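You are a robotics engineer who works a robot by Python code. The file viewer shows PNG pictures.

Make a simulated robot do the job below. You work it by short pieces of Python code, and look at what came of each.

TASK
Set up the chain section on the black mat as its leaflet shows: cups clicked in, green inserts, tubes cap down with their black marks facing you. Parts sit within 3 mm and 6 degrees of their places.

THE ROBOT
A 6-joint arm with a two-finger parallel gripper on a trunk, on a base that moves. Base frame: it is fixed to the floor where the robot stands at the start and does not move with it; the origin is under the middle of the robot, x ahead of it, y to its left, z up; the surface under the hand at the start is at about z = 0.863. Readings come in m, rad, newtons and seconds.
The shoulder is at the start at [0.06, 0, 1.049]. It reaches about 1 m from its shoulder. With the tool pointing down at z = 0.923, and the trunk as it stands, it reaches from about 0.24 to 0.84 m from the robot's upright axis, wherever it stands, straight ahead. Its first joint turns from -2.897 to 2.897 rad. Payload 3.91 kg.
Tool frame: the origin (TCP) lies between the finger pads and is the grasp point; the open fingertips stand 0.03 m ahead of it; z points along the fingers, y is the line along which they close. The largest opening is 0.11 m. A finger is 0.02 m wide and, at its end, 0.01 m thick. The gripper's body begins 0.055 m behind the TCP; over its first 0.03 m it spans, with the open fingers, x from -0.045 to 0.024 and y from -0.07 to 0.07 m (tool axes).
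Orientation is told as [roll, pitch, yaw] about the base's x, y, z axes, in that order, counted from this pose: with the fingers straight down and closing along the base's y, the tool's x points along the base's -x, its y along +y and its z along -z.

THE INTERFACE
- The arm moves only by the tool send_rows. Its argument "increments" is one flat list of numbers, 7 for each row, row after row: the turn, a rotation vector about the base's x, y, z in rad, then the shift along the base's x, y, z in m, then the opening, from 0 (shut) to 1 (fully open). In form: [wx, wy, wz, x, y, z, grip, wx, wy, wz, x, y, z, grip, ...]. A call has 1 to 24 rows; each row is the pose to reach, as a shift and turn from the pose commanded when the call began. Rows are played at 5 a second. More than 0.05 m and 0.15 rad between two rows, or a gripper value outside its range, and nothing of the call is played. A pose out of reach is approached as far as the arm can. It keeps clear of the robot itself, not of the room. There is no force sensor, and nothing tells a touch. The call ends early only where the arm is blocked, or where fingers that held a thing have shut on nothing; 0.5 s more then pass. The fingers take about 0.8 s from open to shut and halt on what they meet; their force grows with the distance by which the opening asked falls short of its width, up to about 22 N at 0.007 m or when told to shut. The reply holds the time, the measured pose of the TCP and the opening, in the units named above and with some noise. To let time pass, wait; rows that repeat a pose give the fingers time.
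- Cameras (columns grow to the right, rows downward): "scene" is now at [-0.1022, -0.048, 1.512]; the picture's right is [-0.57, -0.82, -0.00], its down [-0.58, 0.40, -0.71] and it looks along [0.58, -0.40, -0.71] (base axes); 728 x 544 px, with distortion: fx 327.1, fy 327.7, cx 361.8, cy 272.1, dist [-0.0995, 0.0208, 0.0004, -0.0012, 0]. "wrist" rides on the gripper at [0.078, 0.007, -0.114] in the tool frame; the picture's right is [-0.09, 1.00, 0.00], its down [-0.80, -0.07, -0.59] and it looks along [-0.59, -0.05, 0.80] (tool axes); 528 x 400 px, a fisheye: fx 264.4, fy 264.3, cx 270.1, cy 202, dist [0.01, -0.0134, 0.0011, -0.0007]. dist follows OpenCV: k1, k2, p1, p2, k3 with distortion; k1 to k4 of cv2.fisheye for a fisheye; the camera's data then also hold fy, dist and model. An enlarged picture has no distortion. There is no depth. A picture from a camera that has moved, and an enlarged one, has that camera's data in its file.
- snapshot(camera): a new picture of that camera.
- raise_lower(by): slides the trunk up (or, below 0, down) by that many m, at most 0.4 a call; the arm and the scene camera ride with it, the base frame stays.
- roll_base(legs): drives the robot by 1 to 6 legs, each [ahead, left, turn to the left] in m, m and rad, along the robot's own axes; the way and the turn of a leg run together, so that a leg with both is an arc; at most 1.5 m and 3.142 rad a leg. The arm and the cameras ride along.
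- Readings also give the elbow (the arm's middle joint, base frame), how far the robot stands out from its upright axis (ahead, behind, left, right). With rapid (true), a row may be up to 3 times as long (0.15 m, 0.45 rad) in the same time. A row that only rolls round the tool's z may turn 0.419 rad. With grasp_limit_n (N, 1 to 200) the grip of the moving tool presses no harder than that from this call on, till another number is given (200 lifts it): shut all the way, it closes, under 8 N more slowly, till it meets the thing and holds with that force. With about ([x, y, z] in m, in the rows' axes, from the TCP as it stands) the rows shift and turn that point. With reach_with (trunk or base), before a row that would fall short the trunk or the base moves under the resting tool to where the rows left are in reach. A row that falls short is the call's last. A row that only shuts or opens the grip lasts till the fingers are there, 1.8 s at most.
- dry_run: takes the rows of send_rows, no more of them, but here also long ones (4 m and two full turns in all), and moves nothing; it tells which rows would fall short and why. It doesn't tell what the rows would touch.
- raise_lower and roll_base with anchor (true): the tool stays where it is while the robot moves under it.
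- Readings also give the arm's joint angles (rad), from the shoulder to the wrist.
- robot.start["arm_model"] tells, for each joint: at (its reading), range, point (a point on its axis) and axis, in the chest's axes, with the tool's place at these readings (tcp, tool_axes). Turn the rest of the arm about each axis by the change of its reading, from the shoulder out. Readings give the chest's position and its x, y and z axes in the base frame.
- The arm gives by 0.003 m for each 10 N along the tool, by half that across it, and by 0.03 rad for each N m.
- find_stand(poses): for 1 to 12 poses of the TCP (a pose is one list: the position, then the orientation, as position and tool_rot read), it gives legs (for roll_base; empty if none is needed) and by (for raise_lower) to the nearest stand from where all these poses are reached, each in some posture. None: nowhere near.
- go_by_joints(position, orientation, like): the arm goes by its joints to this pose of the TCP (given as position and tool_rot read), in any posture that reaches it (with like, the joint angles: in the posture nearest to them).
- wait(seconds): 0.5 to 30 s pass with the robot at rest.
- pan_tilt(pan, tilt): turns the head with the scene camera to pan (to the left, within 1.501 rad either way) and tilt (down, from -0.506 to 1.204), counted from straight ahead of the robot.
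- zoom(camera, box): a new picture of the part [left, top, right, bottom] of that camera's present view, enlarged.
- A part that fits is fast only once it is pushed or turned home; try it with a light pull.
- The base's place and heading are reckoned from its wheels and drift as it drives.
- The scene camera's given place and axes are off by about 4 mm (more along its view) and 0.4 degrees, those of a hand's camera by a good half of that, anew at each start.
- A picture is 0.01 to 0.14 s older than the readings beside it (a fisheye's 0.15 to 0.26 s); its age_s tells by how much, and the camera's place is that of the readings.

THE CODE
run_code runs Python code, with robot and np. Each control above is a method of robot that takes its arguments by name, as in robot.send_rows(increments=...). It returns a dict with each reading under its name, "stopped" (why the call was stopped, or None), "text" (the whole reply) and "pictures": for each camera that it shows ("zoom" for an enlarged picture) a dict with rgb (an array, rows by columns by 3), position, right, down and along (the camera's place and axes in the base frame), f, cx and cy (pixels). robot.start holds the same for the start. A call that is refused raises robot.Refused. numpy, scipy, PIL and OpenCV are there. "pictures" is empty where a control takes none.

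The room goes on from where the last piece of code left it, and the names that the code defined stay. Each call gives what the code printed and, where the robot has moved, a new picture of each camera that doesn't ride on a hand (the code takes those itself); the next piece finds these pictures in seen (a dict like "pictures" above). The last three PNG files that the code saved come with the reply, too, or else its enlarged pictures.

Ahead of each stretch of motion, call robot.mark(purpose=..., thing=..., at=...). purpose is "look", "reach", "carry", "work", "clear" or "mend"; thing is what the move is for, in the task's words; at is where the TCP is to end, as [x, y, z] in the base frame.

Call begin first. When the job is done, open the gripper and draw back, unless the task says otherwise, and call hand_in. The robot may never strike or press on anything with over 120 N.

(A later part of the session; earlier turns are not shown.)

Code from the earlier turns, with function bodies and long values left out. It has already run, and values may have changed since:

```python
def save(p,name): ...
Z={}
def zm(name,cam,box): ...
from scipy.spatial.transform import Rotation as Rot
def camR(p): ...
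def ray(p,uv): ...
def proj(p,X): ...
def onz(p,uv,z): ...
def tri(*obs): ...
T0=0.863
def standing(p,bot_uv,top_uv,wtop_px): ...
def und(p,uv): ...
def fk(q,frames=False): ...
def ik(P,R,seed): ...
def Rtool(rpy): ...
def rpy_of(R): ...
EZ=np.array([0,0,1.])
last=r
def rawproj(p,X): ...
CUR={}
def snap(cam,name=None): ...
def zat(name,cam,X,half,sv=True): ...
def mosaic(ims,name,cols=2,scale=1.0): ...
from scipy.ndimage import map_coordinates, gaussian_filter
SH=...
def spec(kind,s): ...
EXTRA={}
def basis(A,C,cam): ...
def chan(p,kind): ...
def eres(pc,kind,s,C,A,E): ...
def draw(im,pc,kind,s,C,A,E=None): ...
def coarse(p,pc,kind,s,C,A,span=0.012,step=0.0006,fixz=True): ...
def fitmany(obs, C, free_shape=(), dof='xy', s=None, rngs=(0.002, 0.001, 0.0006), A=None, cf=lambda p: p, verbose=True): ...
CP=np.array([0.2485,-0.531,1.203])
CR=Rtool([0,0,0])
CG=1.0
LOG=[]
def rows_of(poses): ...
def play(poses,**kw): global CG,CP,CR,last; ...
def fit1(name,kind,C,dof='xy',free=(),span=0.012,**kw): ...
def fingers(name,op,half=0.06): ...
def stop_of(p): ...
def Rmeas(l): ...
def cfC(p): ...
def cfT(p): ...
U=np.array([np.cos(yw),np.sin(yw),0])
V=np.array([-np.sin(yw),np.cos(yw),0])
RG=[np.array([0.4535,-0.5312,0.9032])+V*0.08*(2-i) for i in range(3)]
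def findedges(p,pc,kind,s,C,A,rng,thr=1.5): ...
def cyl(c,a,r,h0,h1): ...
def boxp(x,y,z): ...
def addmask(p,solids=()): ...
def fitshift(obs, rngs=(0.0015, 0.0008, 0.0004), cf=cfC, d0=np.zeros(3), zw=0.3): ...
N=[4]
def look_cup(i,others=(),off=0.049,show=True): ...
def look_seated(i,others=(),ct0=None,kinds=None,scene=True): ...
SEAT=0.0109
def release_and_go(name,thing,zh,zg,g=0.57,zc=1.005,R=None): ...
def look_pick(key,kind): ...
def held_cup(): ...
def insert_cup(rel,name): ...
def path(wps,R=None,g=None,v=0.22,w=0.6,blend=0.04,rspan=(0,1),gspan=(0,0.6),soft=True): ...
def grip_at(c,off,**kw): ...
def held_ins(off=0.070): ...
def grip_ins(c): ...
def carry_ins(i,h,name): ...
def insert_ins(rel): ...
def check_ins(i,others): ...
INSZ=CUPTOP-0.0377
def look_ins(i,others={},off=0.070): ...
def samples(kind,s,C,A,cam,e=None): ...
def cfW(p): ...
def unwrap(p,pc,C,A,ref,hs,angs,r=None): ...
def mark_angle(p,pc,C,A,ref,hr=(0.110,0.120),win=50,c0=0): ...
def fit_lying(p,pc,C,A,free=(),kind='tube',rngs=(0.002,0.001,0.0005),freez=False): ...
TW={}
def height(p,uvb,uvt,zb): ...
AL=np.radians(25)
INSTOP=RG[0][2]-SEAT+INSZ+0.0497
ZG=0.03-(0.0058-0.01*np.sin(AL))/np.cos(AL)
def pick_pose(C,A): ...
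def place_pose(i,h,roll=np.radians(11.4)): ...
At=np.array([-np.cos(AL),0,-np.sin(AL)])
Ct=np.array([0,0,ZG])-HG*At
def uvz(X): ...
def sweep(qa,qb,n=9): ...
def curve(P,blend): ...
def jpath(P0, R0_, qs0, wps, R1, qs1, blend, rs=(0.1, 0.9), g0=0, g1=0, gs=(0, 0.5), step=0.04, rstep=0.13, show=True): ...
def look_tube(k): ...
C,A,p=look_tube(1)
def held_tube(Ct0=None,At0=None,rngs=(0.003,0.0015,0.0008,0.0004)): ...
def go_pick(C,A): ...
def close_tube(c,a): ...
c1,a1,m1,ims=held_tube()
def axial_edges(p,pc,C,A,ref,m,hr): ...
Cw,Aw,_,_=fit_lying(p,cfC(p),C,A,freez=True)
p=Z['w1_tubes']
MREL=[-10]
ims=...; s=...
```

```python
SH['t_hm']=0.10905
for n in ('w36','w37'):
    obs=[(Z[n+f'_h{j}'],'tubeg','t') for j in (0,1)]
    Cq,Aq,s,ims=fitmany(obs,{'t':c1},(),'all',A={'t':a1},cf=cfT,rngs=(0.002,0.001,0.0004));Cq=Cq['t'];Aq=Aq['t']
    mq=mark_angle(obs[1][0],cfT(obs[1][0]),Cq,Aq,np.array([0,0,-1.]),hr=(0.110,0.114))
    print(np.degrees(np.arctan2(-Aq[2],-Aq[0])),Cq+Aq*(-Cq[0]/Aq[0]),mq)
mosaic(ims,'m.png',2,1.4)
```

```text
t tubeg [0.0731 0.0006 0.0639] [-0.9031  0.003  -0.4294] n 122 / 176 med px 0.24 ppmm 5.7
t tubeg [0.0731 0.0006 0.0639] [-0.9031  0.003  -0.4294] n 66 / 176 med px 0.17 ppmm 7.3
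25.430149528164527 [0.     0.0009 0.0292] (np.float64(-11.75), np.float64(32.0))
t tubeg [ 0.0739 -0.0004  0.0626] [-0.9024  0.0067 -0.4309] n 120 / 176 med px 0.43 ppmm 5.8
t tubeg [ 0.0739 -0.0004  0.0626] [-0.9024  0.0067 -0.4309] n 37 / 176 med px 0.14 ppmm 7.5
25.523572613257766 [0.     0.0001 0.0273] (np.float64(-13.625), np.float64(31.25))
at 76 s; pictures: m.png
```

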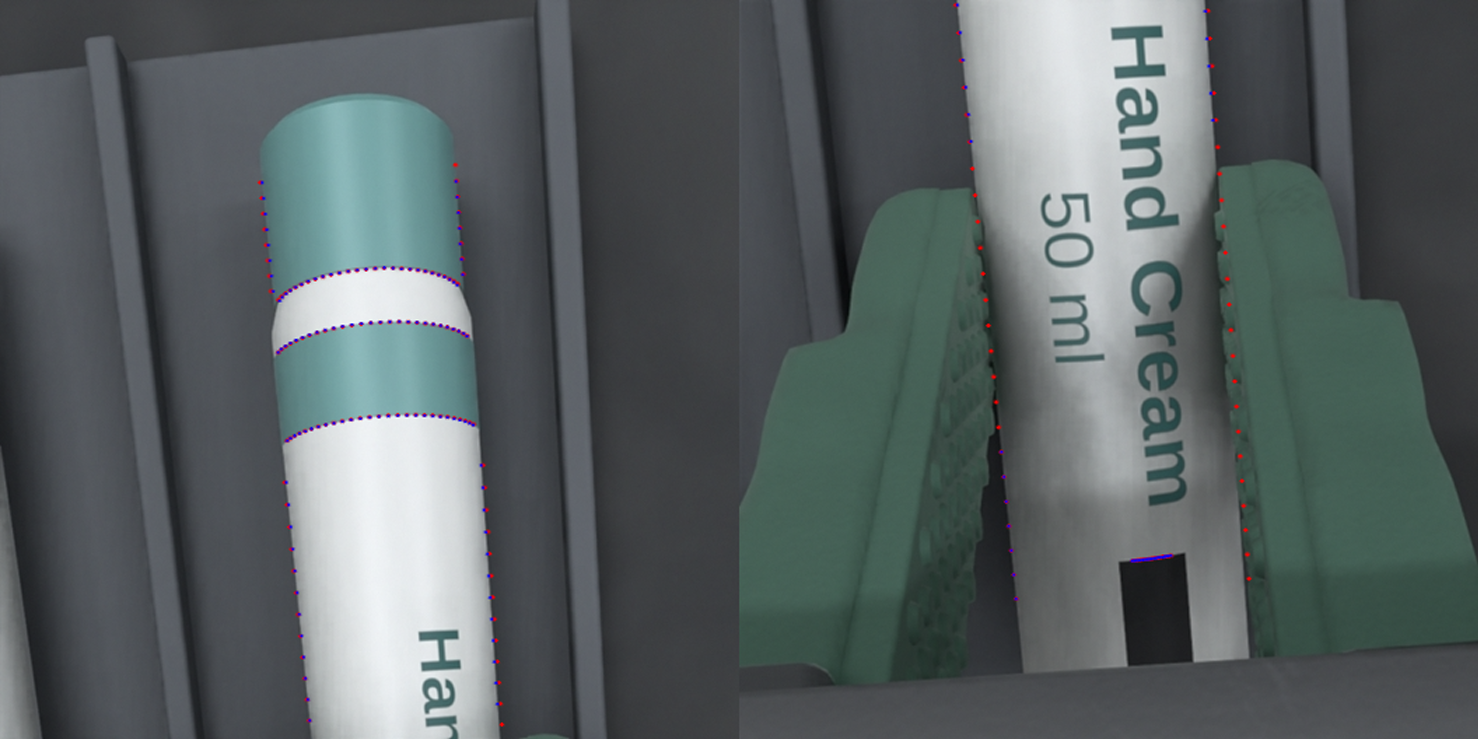

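```python
def place_from(i,c,a,m,h):
    a=a/np.linalg.norm(a); e1=np.array([0,0,-1.]);e1=e1-a*(e1@a);e1/=np.linalg.norm(e1); md=Rot.from_rotvec(a*np.radians(m)).apply(e1)
    R=np.stack([-U,np.cross(EZ,-U),EZ],1)@np.stack([md,np.cross(a,md),a],1).T
    return np.r_[RG[i][:2]+[0.0005,-0.0005],INSTOP+h]-R@c,R
c1=np.array([0.0739,-0.0004,0.0628]);a1=np.array([-np.cos(np.radians(25.4)),0.004,-np.sin(np.radians(25.4))]);m1=-14.3
P2,R2=place_from(0,c1,a1,m1,0.012)
ps,Q=jpath(CP,CR,np.array(last['joint angles']),[CP+0.13*EZ,P2+0.045*EZ,P2],R2,[0.17,0.45,0,2.0,-0.13,-0.45,0.1],[(0.10,0.10),(0.08,0.035)],rs=(0.06,0.93),step=0.036,rstep=0.12)
t=robot.dry_run(increments=rows_of(ps))['text'];print(len(ps),t)
assert 'every row' in t
robot.mark(purpose='carry',thing='tube cap down into the left insert, black mark to the front',at=(P2-0.066*EZ).tolist())
r=play(ps); save(CUR['wrist'],'w.png')
```

```text
f 0.02 tip [ 0.401 -0.445  0.884] cap [ 0.322 -0.445  0.885] cam [ 0.391 -0.436  1.046] q [ 0.62  0.79  1.59 -0.14  1.18 -0.23]
  f 0.08 tip [ 0.402 -0.445  0.907] cap [ 0.323 -0.445  0.907] cam [ 0.387 -0.434  1.069] q [ 0.62  0.74  1.6  -0.14  1.2  -0.23]
  f 0.14 tip [ 0.406 -0.444  0.93 ] cap [ 0.328 -0.445  0.921] cam [ 0.374 -0.427  1.089] q [ 0.62  0.65  1.65 -0.15  1.12 -0.21]
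  f 0.19 tip [ 0.412 -0.442  0.95 ] cap [ 0.335 -0.443  0.932] cam [ 0.363 -0.419  1.103] q [ 0.6   0.56  1.7  -0.16  1.05 -0.19]
  f 0.23 tip [ 0.419 -0.437  0.967] cap [ 0.344 -0.44   0.942] cam [ 0.354 -0.409  1.114] q [ 0.59  0.49  1.75 -0.18  0.96 -0.16]
  f 0.28 tip [ 0.428 -0.43   0.983] cap [ 0.356 -0.435  0.95 ] cam [ 0.347 -0.399  1.121] q [ 0.56  0.42  1.79 -0.19  0.88 -0.13]
  f 0.33 tip [ 0.438 -0.42   0.998] cap [ 0.37  -0.427  0.957] cam [ 0.342 -0.388  1.125] q [ 0.54  0.37  1.84 -0.2   0.78 -0.1 ]
  f 0.37 tip [ 0.45  -0.408  1.01 ] cap [ 0.387 -0.418  0.963] cam [ 0.34  -0.377  1.126] q [ 0.51  0.32  1.88 -0.22  0.68 -0.07]
  f 0.42 tip [ 0.462 -0.394  1.021] cap [ 0.406 -0.406  0.967] cam [ 0.34  -0.365  1.124] q [ 0.48  0.28  1.92 -0.23  0.57 -0.04]
  f 0.47 tip [ 0.476 -0.378  1.03 ] cap [ 0.426 -0.391  0.97 ] cam [ 0.342 -0.353  1.119] q [ 0.44  0.25  1.96 -0.25  0.45  0.  ]
  f 0.52 tip [ 0.491 -0.359  1.038] cap [ 0.448 -0.373  0.973] cam [ 0.348 -0.341  1.112] q [ 0.41  0.24  2.   -0.27  0.32  0.04]
  f 0.58 tip [ 0.506 -0.34   1.046] cap [ 0.471 -0.354  0.976] cam [ 0.355 -0.328  1.105] q [ 0.38  0.23  2.03 -0.29  0.19  0.08]
  f 0.64 tip [ 0.522 -0.319  1.054] cap [ 0.494 -0.332  0.981] cam [ 0.365 -0.315  1.099] q [ 0.36  0.24  2.06 -0.31  0.06  0.12]
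  f 0.70 tip [ 0.537 -0.297  1.063] cap [ 0.517 -0.307  0.987] cam [ 0.377 -0.301  1.092] q [ 0.33  0.25  2.07 -0.33 -0.07  0.17]
  f 0.77 tip [ 0.554 -0.273  1.073] cap [ 0.541 -0.28   0.995] cam [ 0.392 -0.286  1.087] q [ 0.3   0.27  2.08 -0.35 -0.2   0.21]
  f 0.84 tip [ 0.572 -0.245  1.081] cap [ 0.566 -0.249  1.002] cam [ 0.411 -0.267  1.081] q [ 0.27  0.31  2.07 -0.37 -0.33  0.25]
  f 0.92 tip [ 0.59  -0.217  1.08 ] cap [ 0.588 -0.217  1.001] cam [ 0.431 -0.248  1.071] q [ 0.24  0.37  2.05 -0.38 -0.43  0.28]
  f 0.98 tip [ 0.596 -0.208  1.062] cap [ 0.594 -0.208  0.983] cam [ 0.437 -0.239  1.053] q [ 0.21  0.42  2.05 -0.31 -0.47  0.22]
  f 1.00 tip [ 0.596 -0.208  1.053] cap [ 0.594 -0.208  0.974] cam [ 0.437 -0.239  1.044] q [ 0.21  0.44  2.05 -0.29 -0.49  0.2 ]
  f 1.00 tip [ 0.596 -0.208  1.052] cap [ 0.594 -0.208  0.973] cam [ 0.437 -0.239  1.043] q [ 0.21  0.44  2.05 -0.29 -0.49  0.2 ]
20 every row is in reach
t 79.9 rows 20 stopped None cmd [ 0.4777 -0.3777  1.0647] err mm [0.5 2.1 0.7] mrad [-4.2 -3.3 -2.7] open 0.0236 q [0.199, 0.436, 0.0, 2.054, -0.264, -0.489, 0.175] cam in cmd tool [  76.3    8.5 -114. ] trunk [-0.464, 0.076]
at 80 s; pictures: scene, w.png
```

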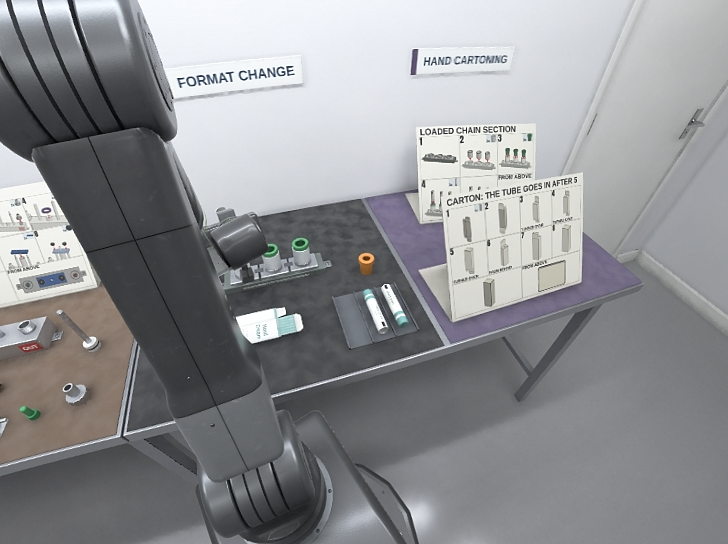

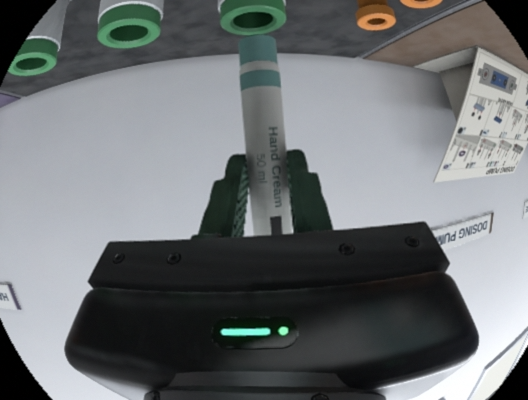

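```python
EXTRA['tubeg']=lambda s:[('sil','l',s['t_r'],(0.038,0.115),30,0),('silc','l',s['t_rc'],(0.004,0.016),8,0),('b1','b',s['t_rc'],s['t_h1'],(-65,65),1),
    ('b2','b',s['t_r'],s['t_h2'],(-65,65),-1),('b3','b',s['t_r'],s['t_h3'],(-65,65),1)]+[('m','b',s['t_r'],s['t_hm'],(MREL[0]-9+j,MREL[0]+9),-1) for j in range(5)]
c2,a2,m2,ims=held_tube(c1,a1)
n=f'w{N[0]}'
ps_=[zat(n+f'_i{k}','wrist',np.r_[RG[k][:2],INSTOP-0.002],0.036,False) for k in range(3)]
mosaic(ims+[CUR['wrist']['rgb']]+[p['rgb'] for p in ps_],'m.png',3)
```

```text
t tubeg [ 0.0737 -0.0002  0.063 ] [-0.8998  0.0057 -0.4362] n 108 / 176 med px 0.48 ppmm 5.6
t tubeg [ 0.0737 -0.0002  0.063 ] [-0.8998  0.0057 -0.4362] n 33 / 176 med px 0.13 ppmm 7.3
tube in tool: cap [73.69 -0.19 62.99] tilt 25.86 side 0.33 crosses finger middle at y,z [ 0.28 27.27] mark -12.875 width 31.25
at 80 s; pictures: m.png
```

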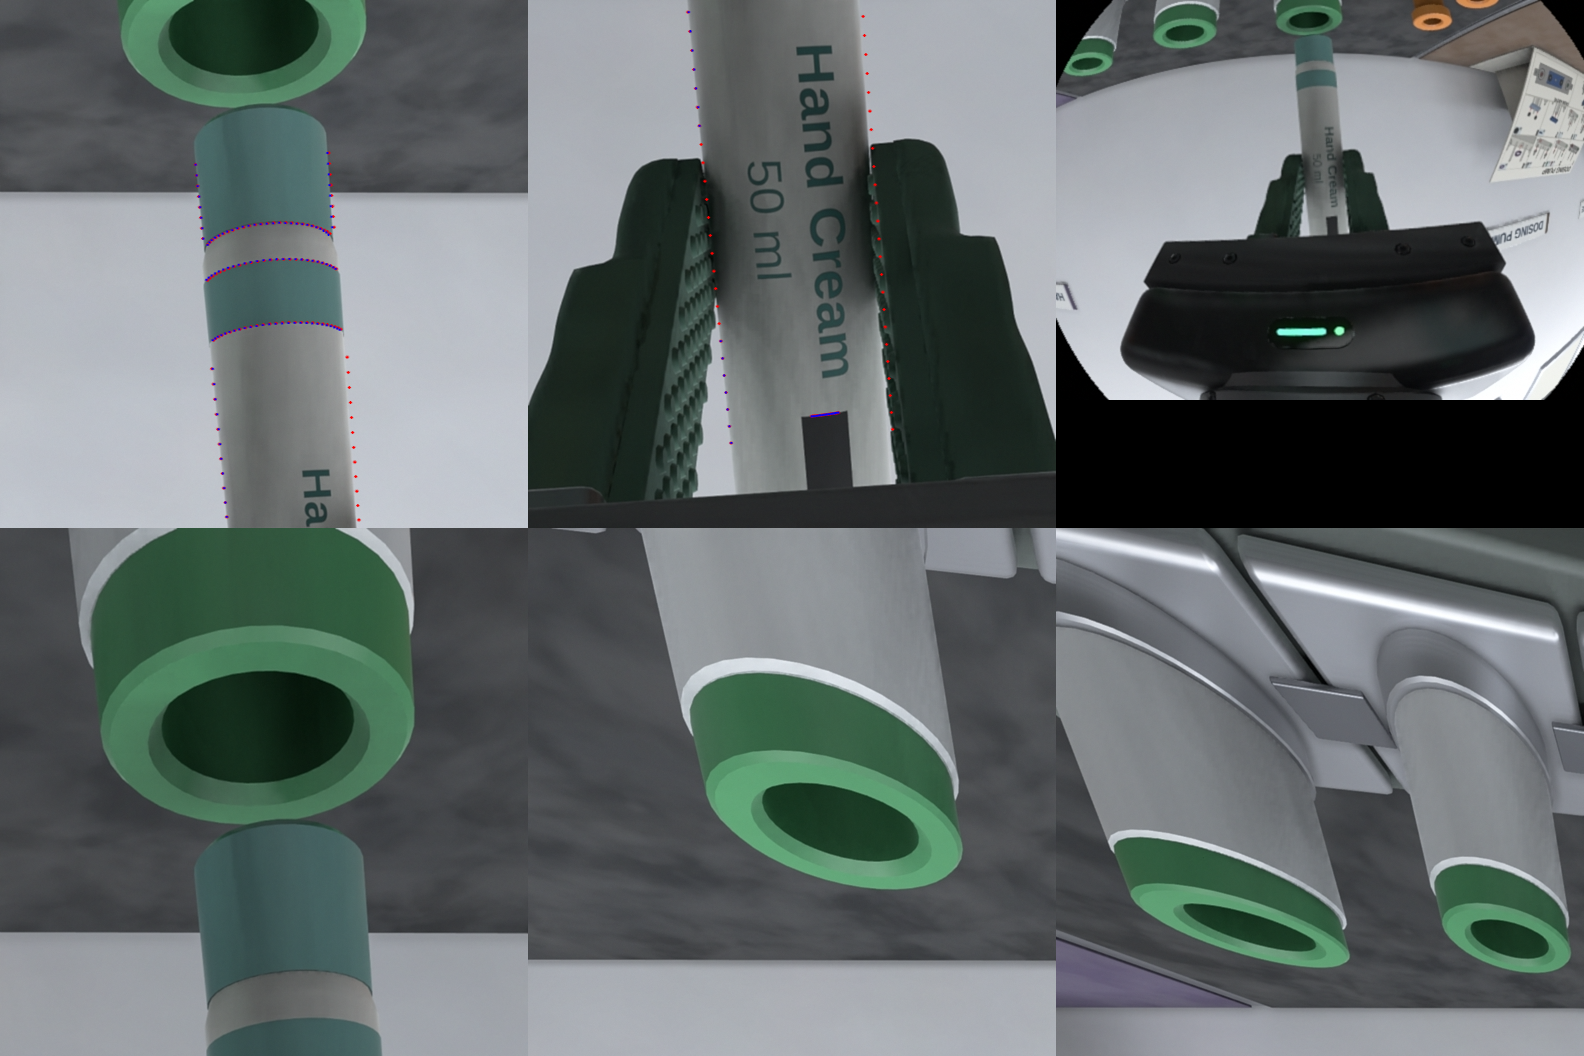

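```python
def strip(p,pc,C,A,hs,ys):
    e1,e2,D=basis(A,C,pc['position']); X=C+hs[:,None,None]*A+ys[None,:,None]*e2; uv=proj(pc,X)
    return np.stack([map_coordinates(p['rgb'][...,k].astype(float),[uv[...,1],uv[...,0]],order=1) for k in range(3)],-1)
hs=np.arange(0,0.12,0.00015);ys=np.arange(-0.016,0.016,0.00008);out=[]
for n,(cc,aa) in (('w36',(np.array([0.0731,0.0006,0.0639]),np.array([-0.9031,0.003,-0.4294]))),('w37',(c1,a1)),('w38',(c1,a1))):
    S0=strip(Z[n+'_h0'],cfT(Z[n+'_h0']),cc,aa,hs,ys);S1=strip(Z[n+'_h1'],cfT(Z[n+'_h1']),cc,aa,hs,ys)
    I=np.where((hs<0.06)[:,None,None],S0,S1); I[::8,np.argmin(abs(ys-0.01252))]=(255,0,0);I[::8,np.argmin(abs(ys+0.01252))]=(255,0,0); out.append(I)
mosaic(out,'m.png',3,1.2)
EXTRA['inss']=lambda s:[('top','c',s['ins_rt2'],s['ins_H2'],(115,245),-1),('sil','l',s['ins_rb'],(0.040,0.048),12,-1),('sh','c',s['ins_rb'],s['ins_hf'],(-70,70),-1),('inF','c',s['ins_ri'],s['ins_H']-s['ins_c'],(70,290),1)]
SH.update(ins_rt2=0.0203,ins_H2=0.0497)
obs=[(ps_[k],'inss',k) for k in range(3)];C0={k:coarse(ps_[k],cfC(ps_[k]),'inss',SH,RG[k]+(INSZ-SEAT)*EZ,EZ,span=0.007) for k in range(3)}
Cc,_,s,ims=fitmany(obs,C0,['ins_rt2'],'xyz',cf=cfC)
for k in range(3): print(k,uvz(Cc[k]-RG[k]-(INSZ-SEAT)*EZ)*1000)
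mosaic(ims,'p.png',3)
```

```text
0 inss [ 0.504  -0.3809  0.9068]  n 112 / 125 med px 0.16 ppmm 7.3
1 inss [ 0.4799 -0.4582  0.9067]  n 125 / 125 med px 0.20 ppmm 4.9
2 inss [ 0.4549 -0.5356  0.9066]  n 125 / 125 med px 0.25 ppmm 2.8
{'ins_rt2': np.float64(20.14)}
0 [ 2.4094 -1.4072 -2.4756]
1 [ 2.9629 -2.4651 -2.5522]
2 [ 2.6885 -3.7944 -2.7416]
at 80 s; pictures: m.png, p.png
```

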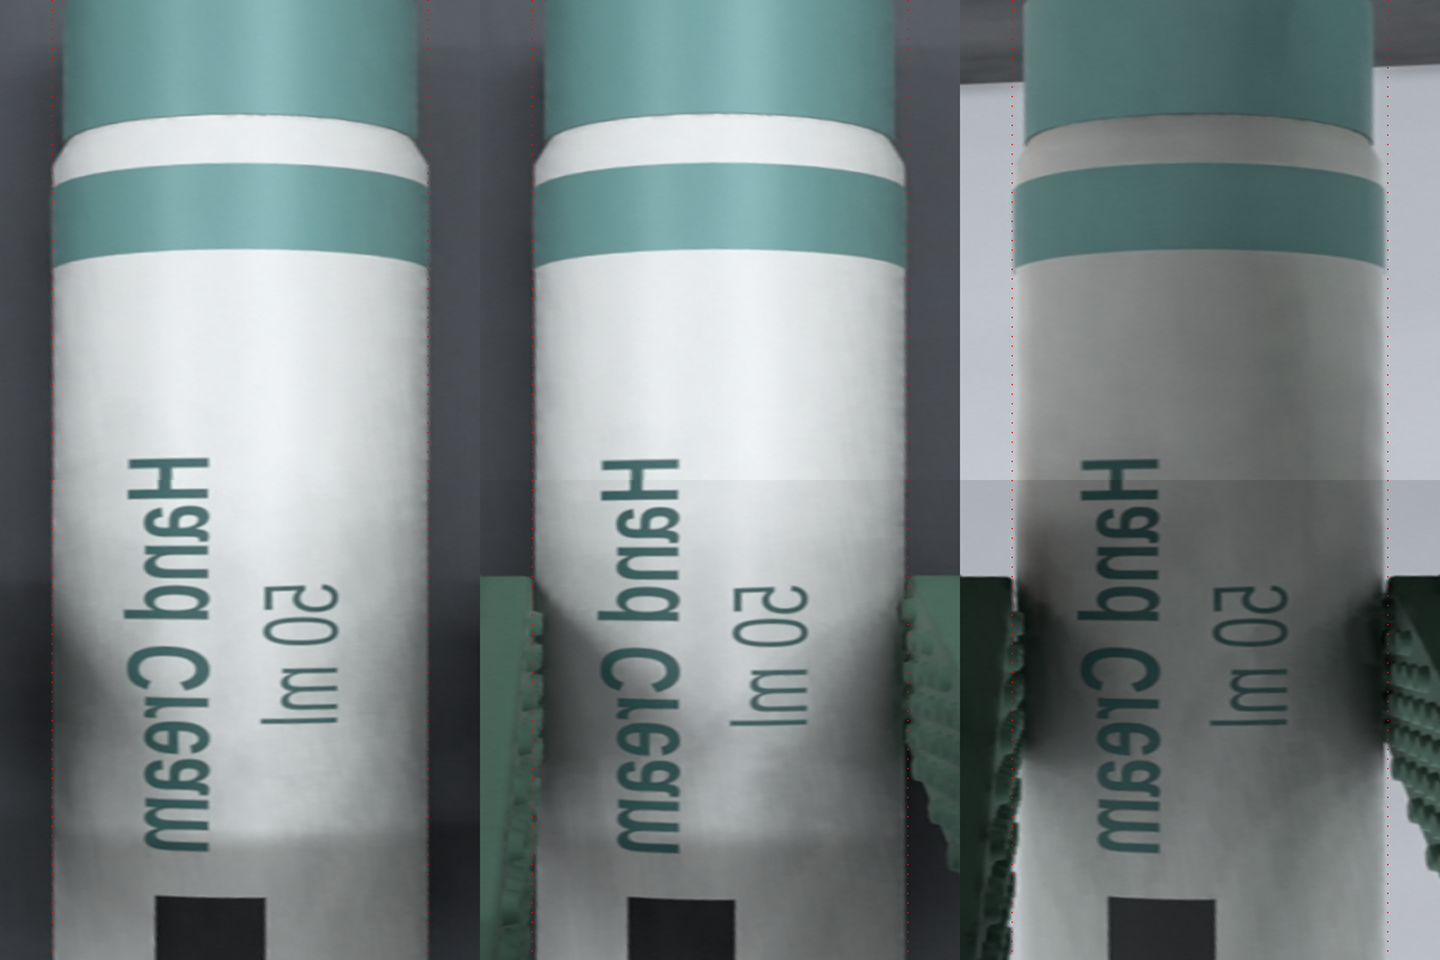

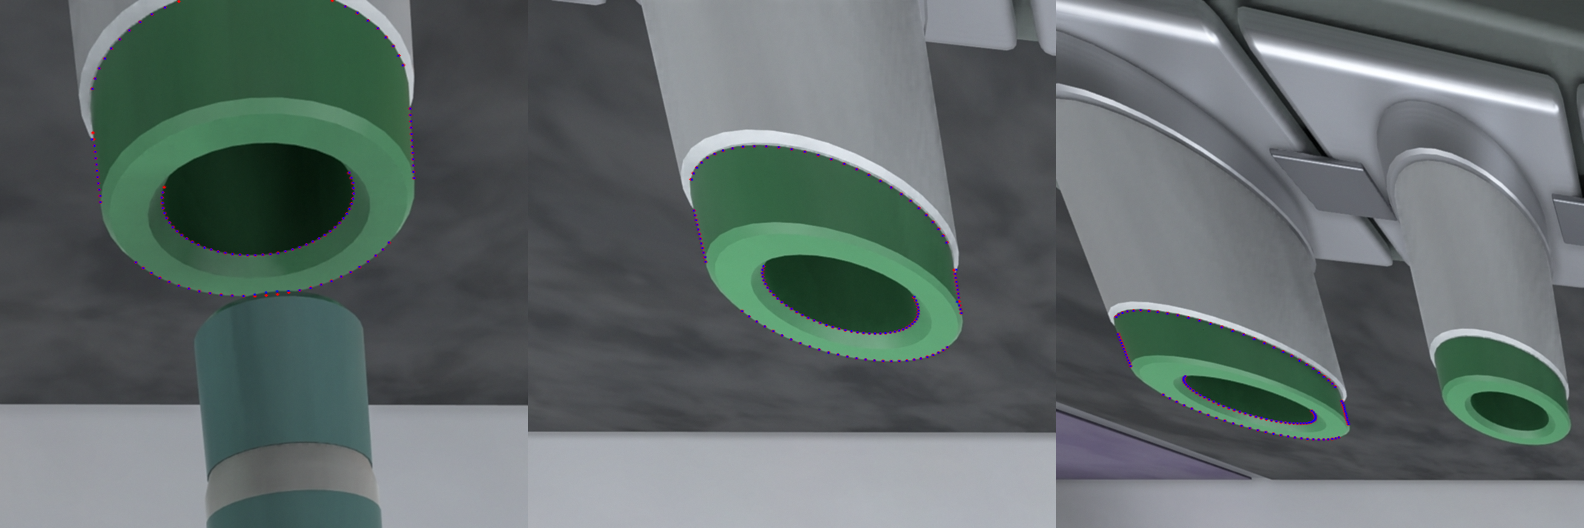

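```python
HS=np.arange(0.014,0.1150,0.0002);AN=np.arange(-42,58,0.8)   # angles counted from the mark
def tex(pics,C,A,m,sig=1.0):
    A=A/np.linalg.norm(A);ref=np.array([0,0,-1.]);out=[]
    for p,sel in zip(pics,(HS<0.05,HS>=0.062)):
        I=np.log(unwrap(p,cfT(p),C,A,ref,HS[sel],AN+m)+15); J=gaussian_filter(I,sig)-gaussian_filter(I,sig*2+3); out.append((J/J.std()).ravel())
    return np.concatenate(out)
REFP=([Z['w36_h0'],Z['w36_h1']],np.array([0.0731,0.0006,0.0639]),np.array([-0.9031,0.003,-0.4294]),-11.75)
def photo(pics,c,a,m):
    x=np.zeros(6)
    def un(x): 
        aa=a+0.01*(x[3]*np.array([0,1,0.])+x[4]*np.cross(a,[0,1,0.])); return c+x[:3]*1e-3,aa/np.linalg.norm(aa),m+x[5]*3
    for sig in (4,1.5):
        T=tex(*REFP,sig); f=lambda x:tex(pics,*un(x),sig)-T
        for it in range(6):
            r0=f(x);J=np.stack([(f(x+0.05*e)-f(x-0.05*e))/0.1 for e in np.eye(6)],1);dx=-np.linalg.solve(J.T@J+1e-3*np.eye(6),J.T@r0);x=x+dx
            if abs(dx).max()<0.01: break
    C,A,M=un(x);X=C+A*(-C[0]/A[0])
    print('print fit: cap',(C*1000).round(2),'tilt %.2f'%np.degrees(np.arctan2(-A[2],-A[0])),'side %.2f'%np.degrees(A[1]),'cross',(X[1:]*1000).round(2),'mark %.2f'%M,'rms %.2f'%f(x).std()); return C,A,M
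photo([Z['w37_h0'],Z['w37_h1']],c1,a1,m1); c2,a2,m2=photo([Z['w38_h0'],Z['w38_h1']],c1,a1,m1)
def ins_scaled(Cc,pc,i):
    ks=sorted(Cc);pitch=np.linalg.norm(Cc[ks[0]]-Cc[ks[-1]])/(ks[-1]-ks[0]);s=0.08/pitch;o=pc['position'];d=Cc[ks[0]]-Cc[ks[-1]]
    T={k:o+s*(Cc[k]+0.0497*EZ-o) for k in ks}; print('pitch %.2f'%(pitch*1000),'row yaw %.4f'%np.arctan2(-d[0],d[1]),'row slope %.4f'%(d[2]/np.linalg.norm(d)),{k:(uvz(T[k]-np.r_[RG[k][:2],INSTOP])*1000).round(2) for k in ks}); return T[i]
top=ins_scaled(Cc,cfC(ps_[0]),0); Rm=Rmeas(LOG[-1])
for cc,aa in ((c1,a1),(c2,a2)): print('cap rel insert top uvz',(uvz(CP+Rm@cc-top)*1000).round(2),'axis',uvz(Rm@aa))
```

```text
print fit: cap [74.07 -0.45 62.16] tilt 25.09 side 0.18 cross [-0.18 27.47] mark -15.42 rms 0.16
print fit: cap [73.84 -0.41 62.58] tilt 25.43 side 0.13 cross [-0.22 27.47] mark -15.57 rms 0.30
pitch 81.19 row yaw -0.3073 row slope 0.0016 {0: array([ 0.07, -1.84, -1.21]), 1: array([ 0.61, -1.71, -1.29]), 2: array([ 0.34, -1.84, -1.47])}
cap rel insert top uvz [ 0.86  1.25 13.27] axis [-0.0031  0.0026  1.    ]
cap rel insert top uvz [ 0.7   1.2  13.42] axis [-0.0032  0.0008  1.    ]
at 80 s; pictures: none, as the robot has not moved
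```

```python
p=Z['w2_cupC'];pc=cfC(p);Cc_=np.array([0.4836,-0.780,T0]);e1=basis(EZ,Cc_,pc['position'])[0]
print('cup floor rows',[(h_,proj(pc,Cc_-0.017*e1+h_*EZ).round(1)) for h_ in (0.012,0.014,0.016,0.018)])
def markdir(a,m):
    a=a/np.linalg.norm(a); e1=np.array([0,0,-1.]);e1=e1-a*(e1@a);e1/=np.linalg.norm(e1); return Rot.from_rotvec(a*np.radians(m)).apply(e1)
def align(c,a,m,top,rowyaw=-0.308):
    Rm=Rmeas(LOG[-1]);u=np.array([np.cos(rowyaw),np.sin(rowyaw),0]);md=markdir(a,m)
    Rw=np.stack([-u,np.cross(EZ,-u),EZ],1)@np.stack([md,np.cross(a,md),a],1).T
    dR=Rw@Rm.T; print('turn needed deg (u,v,z)',np.degrees(uvz(Rot.from_matrix(dR).as_rotvec())).round(2),'cap rel insert top',(uvz(CP+Rm@c-top)*1000).round(2))
    return top-Rw@c,dR@CR
Pt,Rt=align(c2,a2,m2,top+0.0002*U)
r=play([(Pt+dz*EZ,Rt,0.0) for dz in (0.008,0.003,-0.002,-0.008,-0.013,-0.014)])
def look_tube_place(i,c,a,m,ks=(0,1,2)):
    N[0]+=1;n=f'w{N[0]}';Rm=Rmeas(LOG[-1])
    pics=[zat(n+f'_h{j}','wrist',CP+Rm@(c+hh*a),half,False) for j,(hh,half) in enumerate(((0.03,0.04),(0.092,0.038)))]
    obs=[];C0={}
    for k in ks:
        p=zat(n+f'_i{k}','wrist',np.r_[RG[k][:2],INSTOP-0.004],0.034,False); addmask(p,[cyl(c,a,0.0128,max(0,INSTOP-(CP+Rm@c)[2]),0.125)]); obs.append((p,'inss',k))
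        C0[k]=coarse(p,cfC(p),'inss',SH,RG[k]+(INSZ-SEAT-0.001)*EZ,EZ,span=0.007)
    Cc,_,s,ims=fitmany(obs,C0,(),'xyz',cf=cfC)
    return pics,ins_scaled(Cc,cfC(p),i),ims
SH['ins_rt2']=0.02014
pics,top,ims=look_tube_place(0,c2,a2,m2); align(c2,a2,m2,top)
print(mark_angle(pics[1],cfT(pics[1]),c2,a2,np.array([0,0,-1.]),hr=(0.110,0.114)))
mosaic([draw(p['rgb'].copy(),cfT(p),'tubeg',SH,c2,a2) for p in pics]+[CUR['wrist']['rgb']]+ims,'m.png',3)
```

```text
cup floor rows [(0.012, array([246.8, 310.3])), (0.014, array([246.6, 314.9])), (0.016, array([246.4, 319.7])), (0.018, array([246.2, 324.5]))]
turn needed deg (u,v,z) [0.05 0.19 1.44] cap rel insert top [ 0.5   1.2  13.42]
t 81.3 rows 6 stopped None cmd [ 0.4771 -0.3795  1.0373] err mm [0.6 3.2 0.1] mrad [-2.   2.6  0.4] open 0.0236 q [0.225, 0.511, 0.0, 2.075, -0.314, -0.585, 0.185] cam in cmd tool [  76.4    8.3 -114.8] trunk [-0.464, 0.076]
0 inss [ 0.5035 -0.3802  0.9088]  n 68 / 125 med px 0.48 ppmm 6.1
1 inss [ 0.4805 -0.4576  0.9087]  n 125 / 125 med px 0.20 ppmm 5.1
2 inss [ 0.4557 -0.5354  0.9086]  n 125 / 125 med px 0.26 ppmm 2.5
pitch 81.17 row yaw -0.2982 row slope 0.0011 {0: array([-0.62, -1.47,  0.32]), 1: array([ 0.99, -1.01,  0.19]), 2: array([ 1.1 , -1.46,  0.14])}
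turn needed deg (u,v,z) [ 0.03 -0.3  -0.06] cap rel insert top [  0.4   -0.4  -15.66]
(np.float64(-15.5), np.float64(31.5))
at 81 s; pictures: scene, m.png
```

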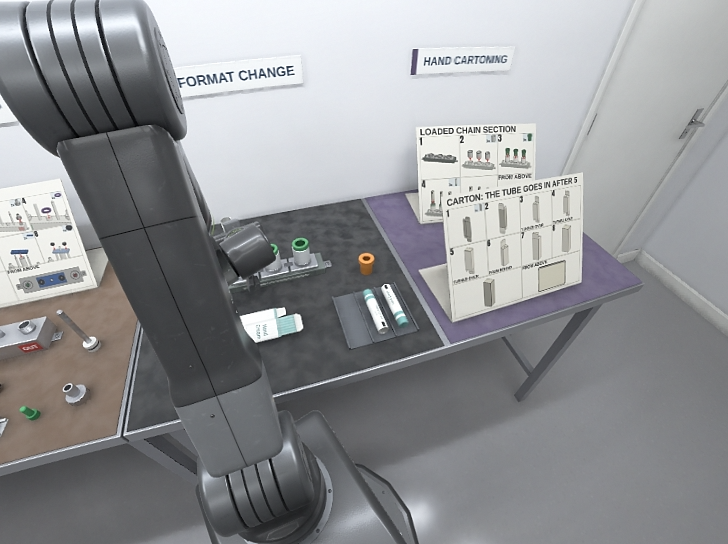

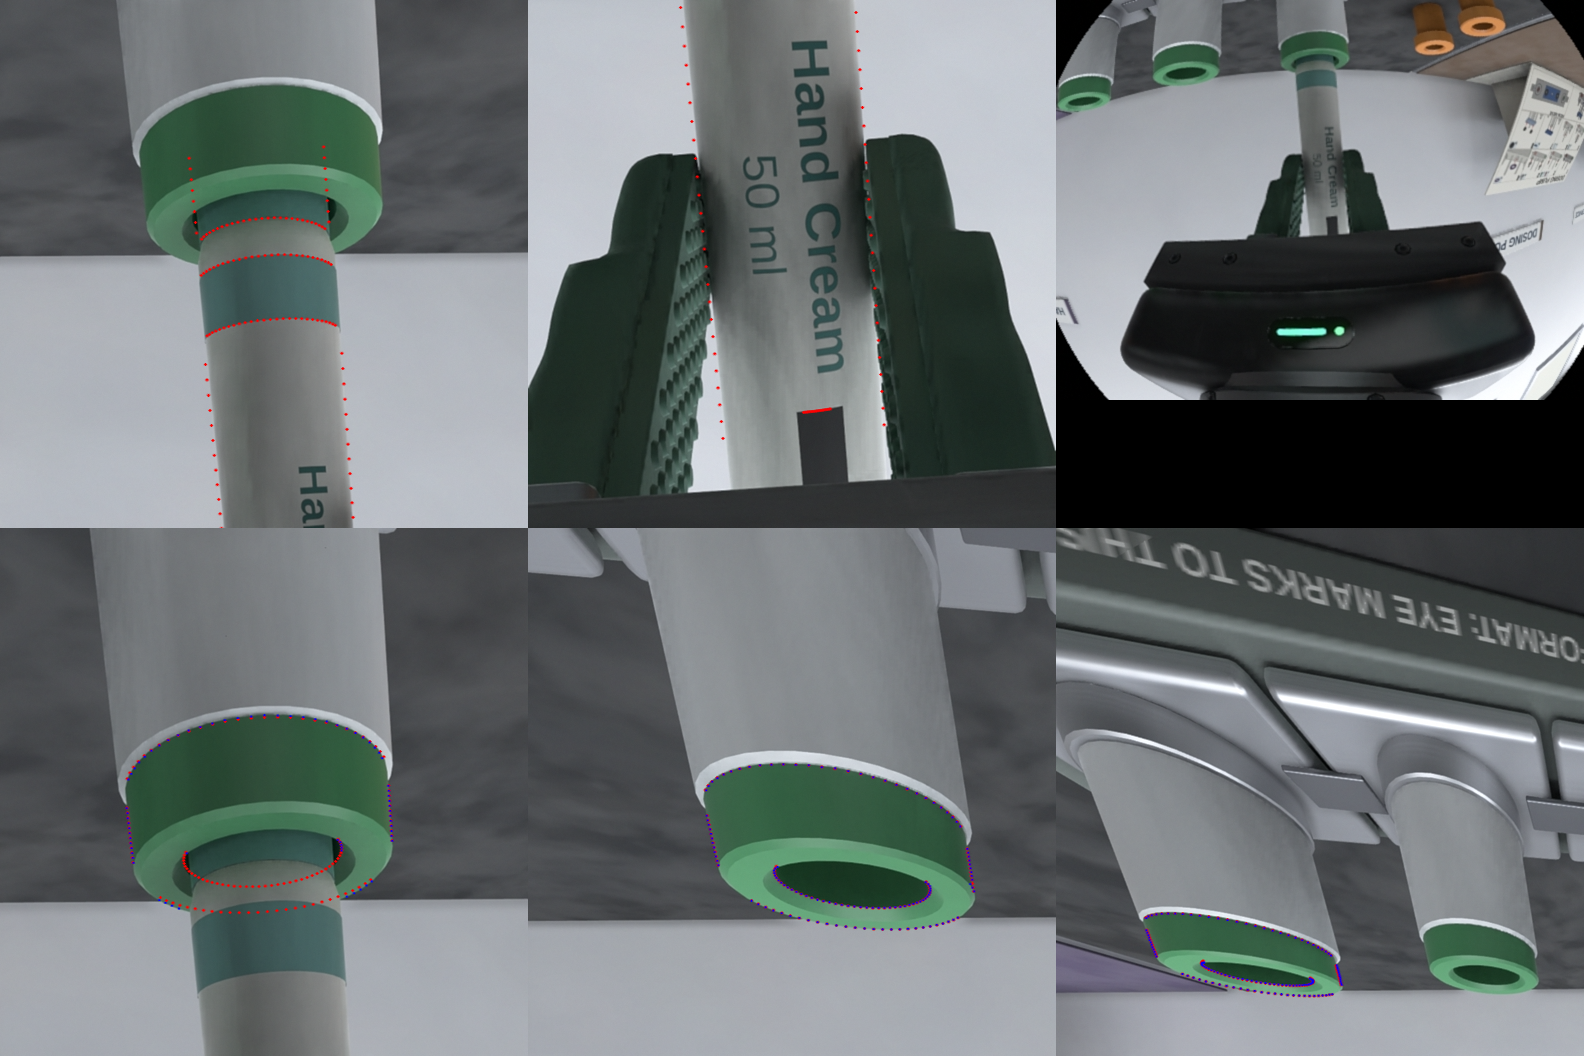

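```python
p0=CP+0.0003*V
r=play([(p0-dz*EZ,CR,0.0) for dz in (0.005,0.012,0.021,0.030,0.036,0.0395,0.0408)])
pics,top,ims=look_tube_place(0,c2,a2,m2); align(c2,a2,m2,top)
print(mark_angle(pics[1],cfT(pics[1]),c2,a2,np.array([0,0,-1.]),hr=(0.110,0.114)),axial_edges(pics[1],cfT(pics[1]),c2,a2,np.array([0,0,-1.]),m2,(0.1065,0.113)))
mosaic([draw(p['rgb'].copy(),cfT(p),'tubeg',SH,c2,a2) for p in pics]+[CUR['wrist']['rgb']]+ims,'m.png',3)
```

```text
t 82.8 rows 7 stopped None cmd [ 0.4772 -0.3792  0.9965] err mm [-0.3  1.4  1.9] mrad [-1.7  0.6  0.3] open 0.0236 q [0.222, 0.621, 0.0, 2.087, -0.264, -0.703, 0.126] cam in cmd tool [  76.3    8.8 -115.7] trunk [-0.464, 0.076]
0 inss [ 0.505  -0.3805  0.9072]  n 65 / 125 med px 0.32 ppmm 7.0
1 inss [ 0.481  -0.4581  0.9075]  n 111 / 125 med px 0.45 ppmm 5.7
2 inss [ 0.4554 -0.5347  0.9077]  n 111 / 125 med px 0.26 ppmm 4.8
pitch 81.01 row yaw -0.3108 row slope -0.0031 {0: array([ 1.19, -1.21, -1.87]), 1: array([ 1.99, -1.46, -1.53]), 2: array([ 0.91, -1.21, -1.38])}
turn needed deg (u,v,z) [-0.08 -0.16 -0.05] cap rel insert top [ -1.19  -0.18 -54.2 ]
(np.float64(-15.875), np.float64(31.75)) (np.float64(0.10894999999999973), np.float64(0.10839999999999979))
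at 83 s; pictures: scene, m.png
```

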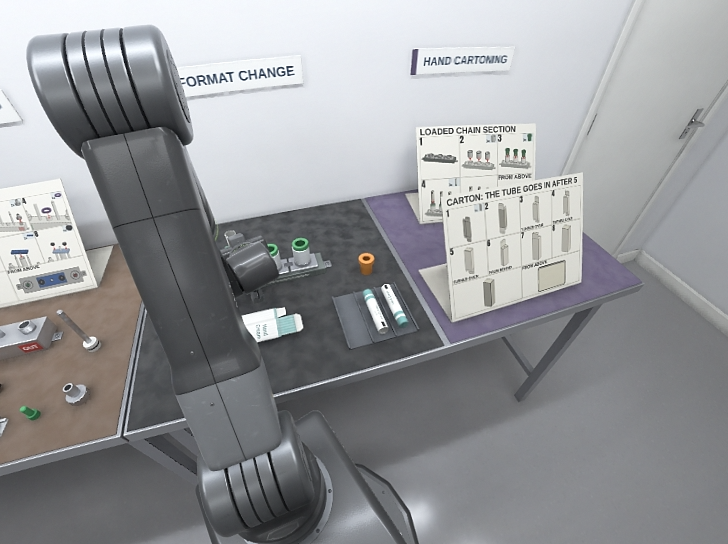

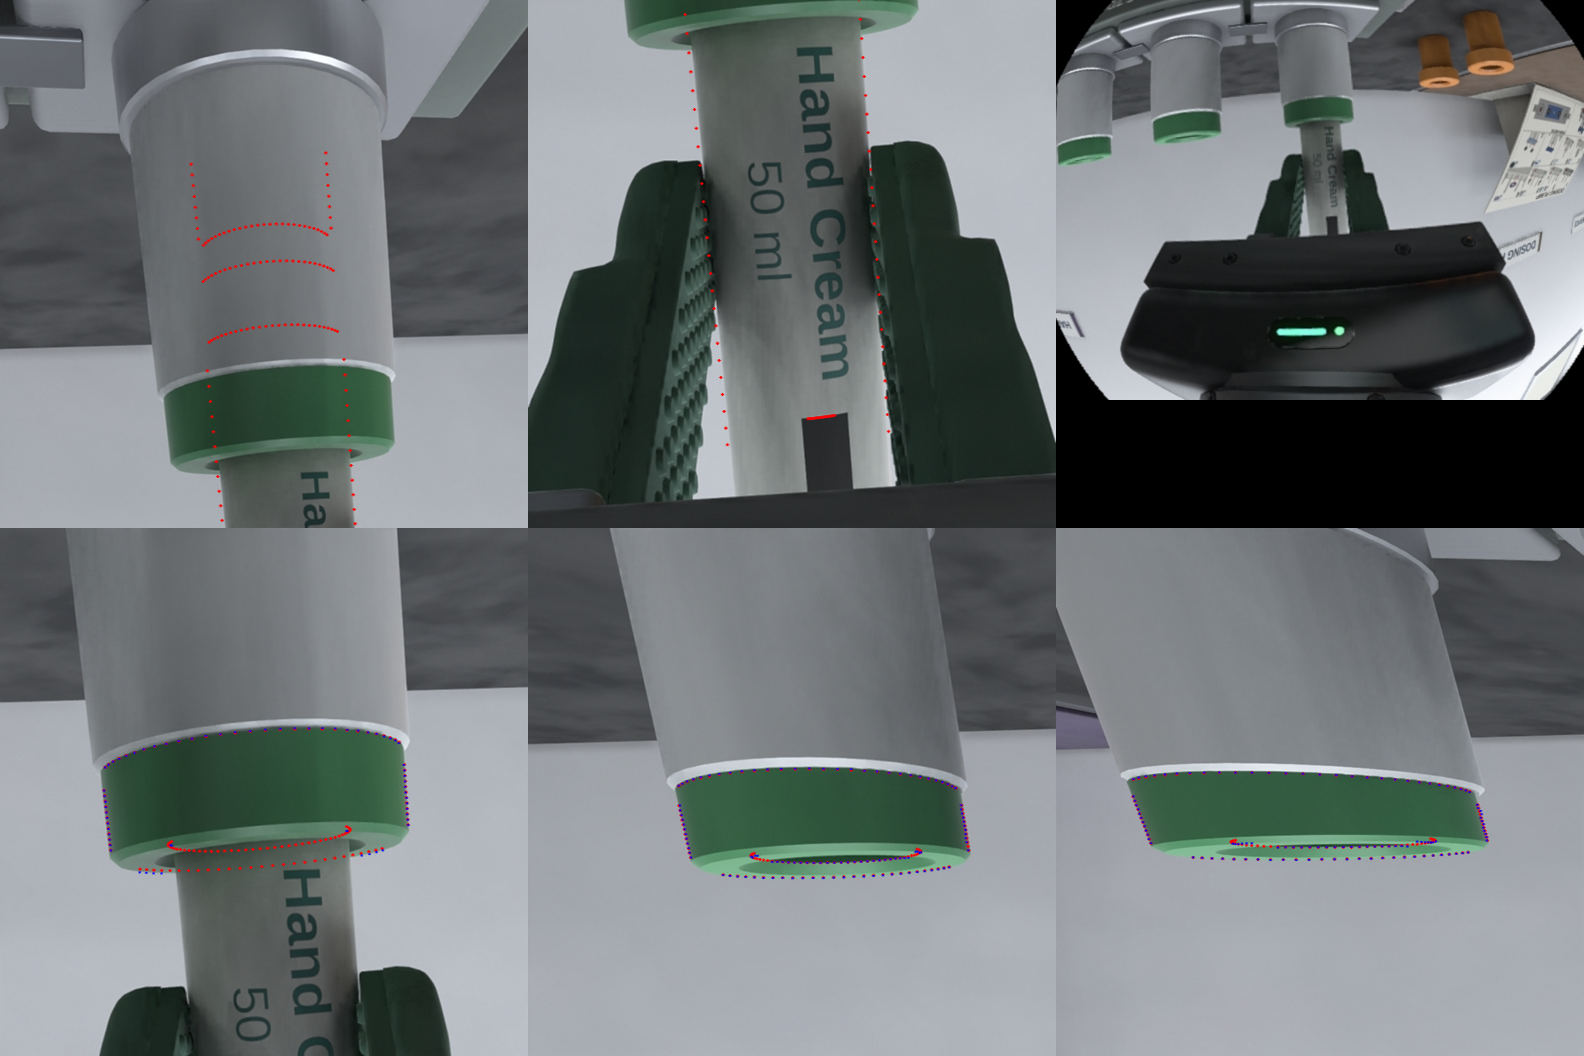

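```python
robot.mark(purpose='clear',thing='left tube',at=(CP-0.05*CR[:,2]).tolist())
r=play([(CP.copy(),CR,0.33)])
EXTRA['tubes']=lambda s:[('sil','l',s['t_r'],(0.058,0.115),30,0)]
def standing_tube(i,c,a,m,ks=(0,1,2)):
    pics,top,ims=look_tube_place(i,c,a,m,ks); p=pics[1]; p.pop('mask',None); pc=cfT(p)
    hs=np.arange(0.058,0.116,0.00015);ys=np.arange(-0.016,0.016,0.00004);I=strip(p,pc,c,a,hs,ys)
    return pics,top,ims,I,hs,ys
pics,top,ims,I,hs,ys=standing_tube(0,c2,a2,m2); align(c2,a2,m2,top)
print(mark_angle(pics[1],cfT(pics[1]),c2,a2,np.array([0,0,-1.]),hr=(0.110,0.113)),axial_edges(pics[1],cfT(pics[1]),c2,a2,np.array([0,0,-1.]),m2,(0.1055,0.113)))
mosaic([draw(pics[1]['rgb'].copy(),cfT(pics[1]),'tubeg',SH,c2,a2),I],'m.png',2)
```

```text
t 83.8 rows 1 stopped None cmd [ 0.4772 -0.3792  0.9965] err mm [-1.8  1.9 -1.2] mrad [1.3 0.4 3.6] open 0.0364 q [0.222, 0.628, 0.0, 2.089, -0.262, -0.712, 0.126] cam in cmd tool [  77.3    8.  -113.5] trunk [-0.464, 0.076]
0 inss [ 0.5056 -0.3804  0.9097]  n 57 / 125 med px 0.46 ppmm 6.9
1 inss [ 0.4822 -0.4586  0.9094]  n 75 / 125 med px 0.52 ppmm 5.6
2 inss [ 0.456  -0.5345  0.9099]  n 86 / 125 med px 0.48 ppmm 4.9
pitch 80.97 row yaw -0.3113 row slope -0.0013 {0: array([ 1.87, -0.89,  0.55]), 1: array([ 3.35, -1.52,  0.29]), 2: array([ 1.5 , -0.89,  0.76])}
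turn needed deg (u,v,z) [-0.21 -0.21 -0.22] cap rel insert top [ -1.97  -0.22 -56.62]
(np.float64(-18.625), np.float64(32.75)) (np.float64(0.1118499999999993), np.float64(0.10654999999999988))
at 84 s; pictures: scene, m.png
```

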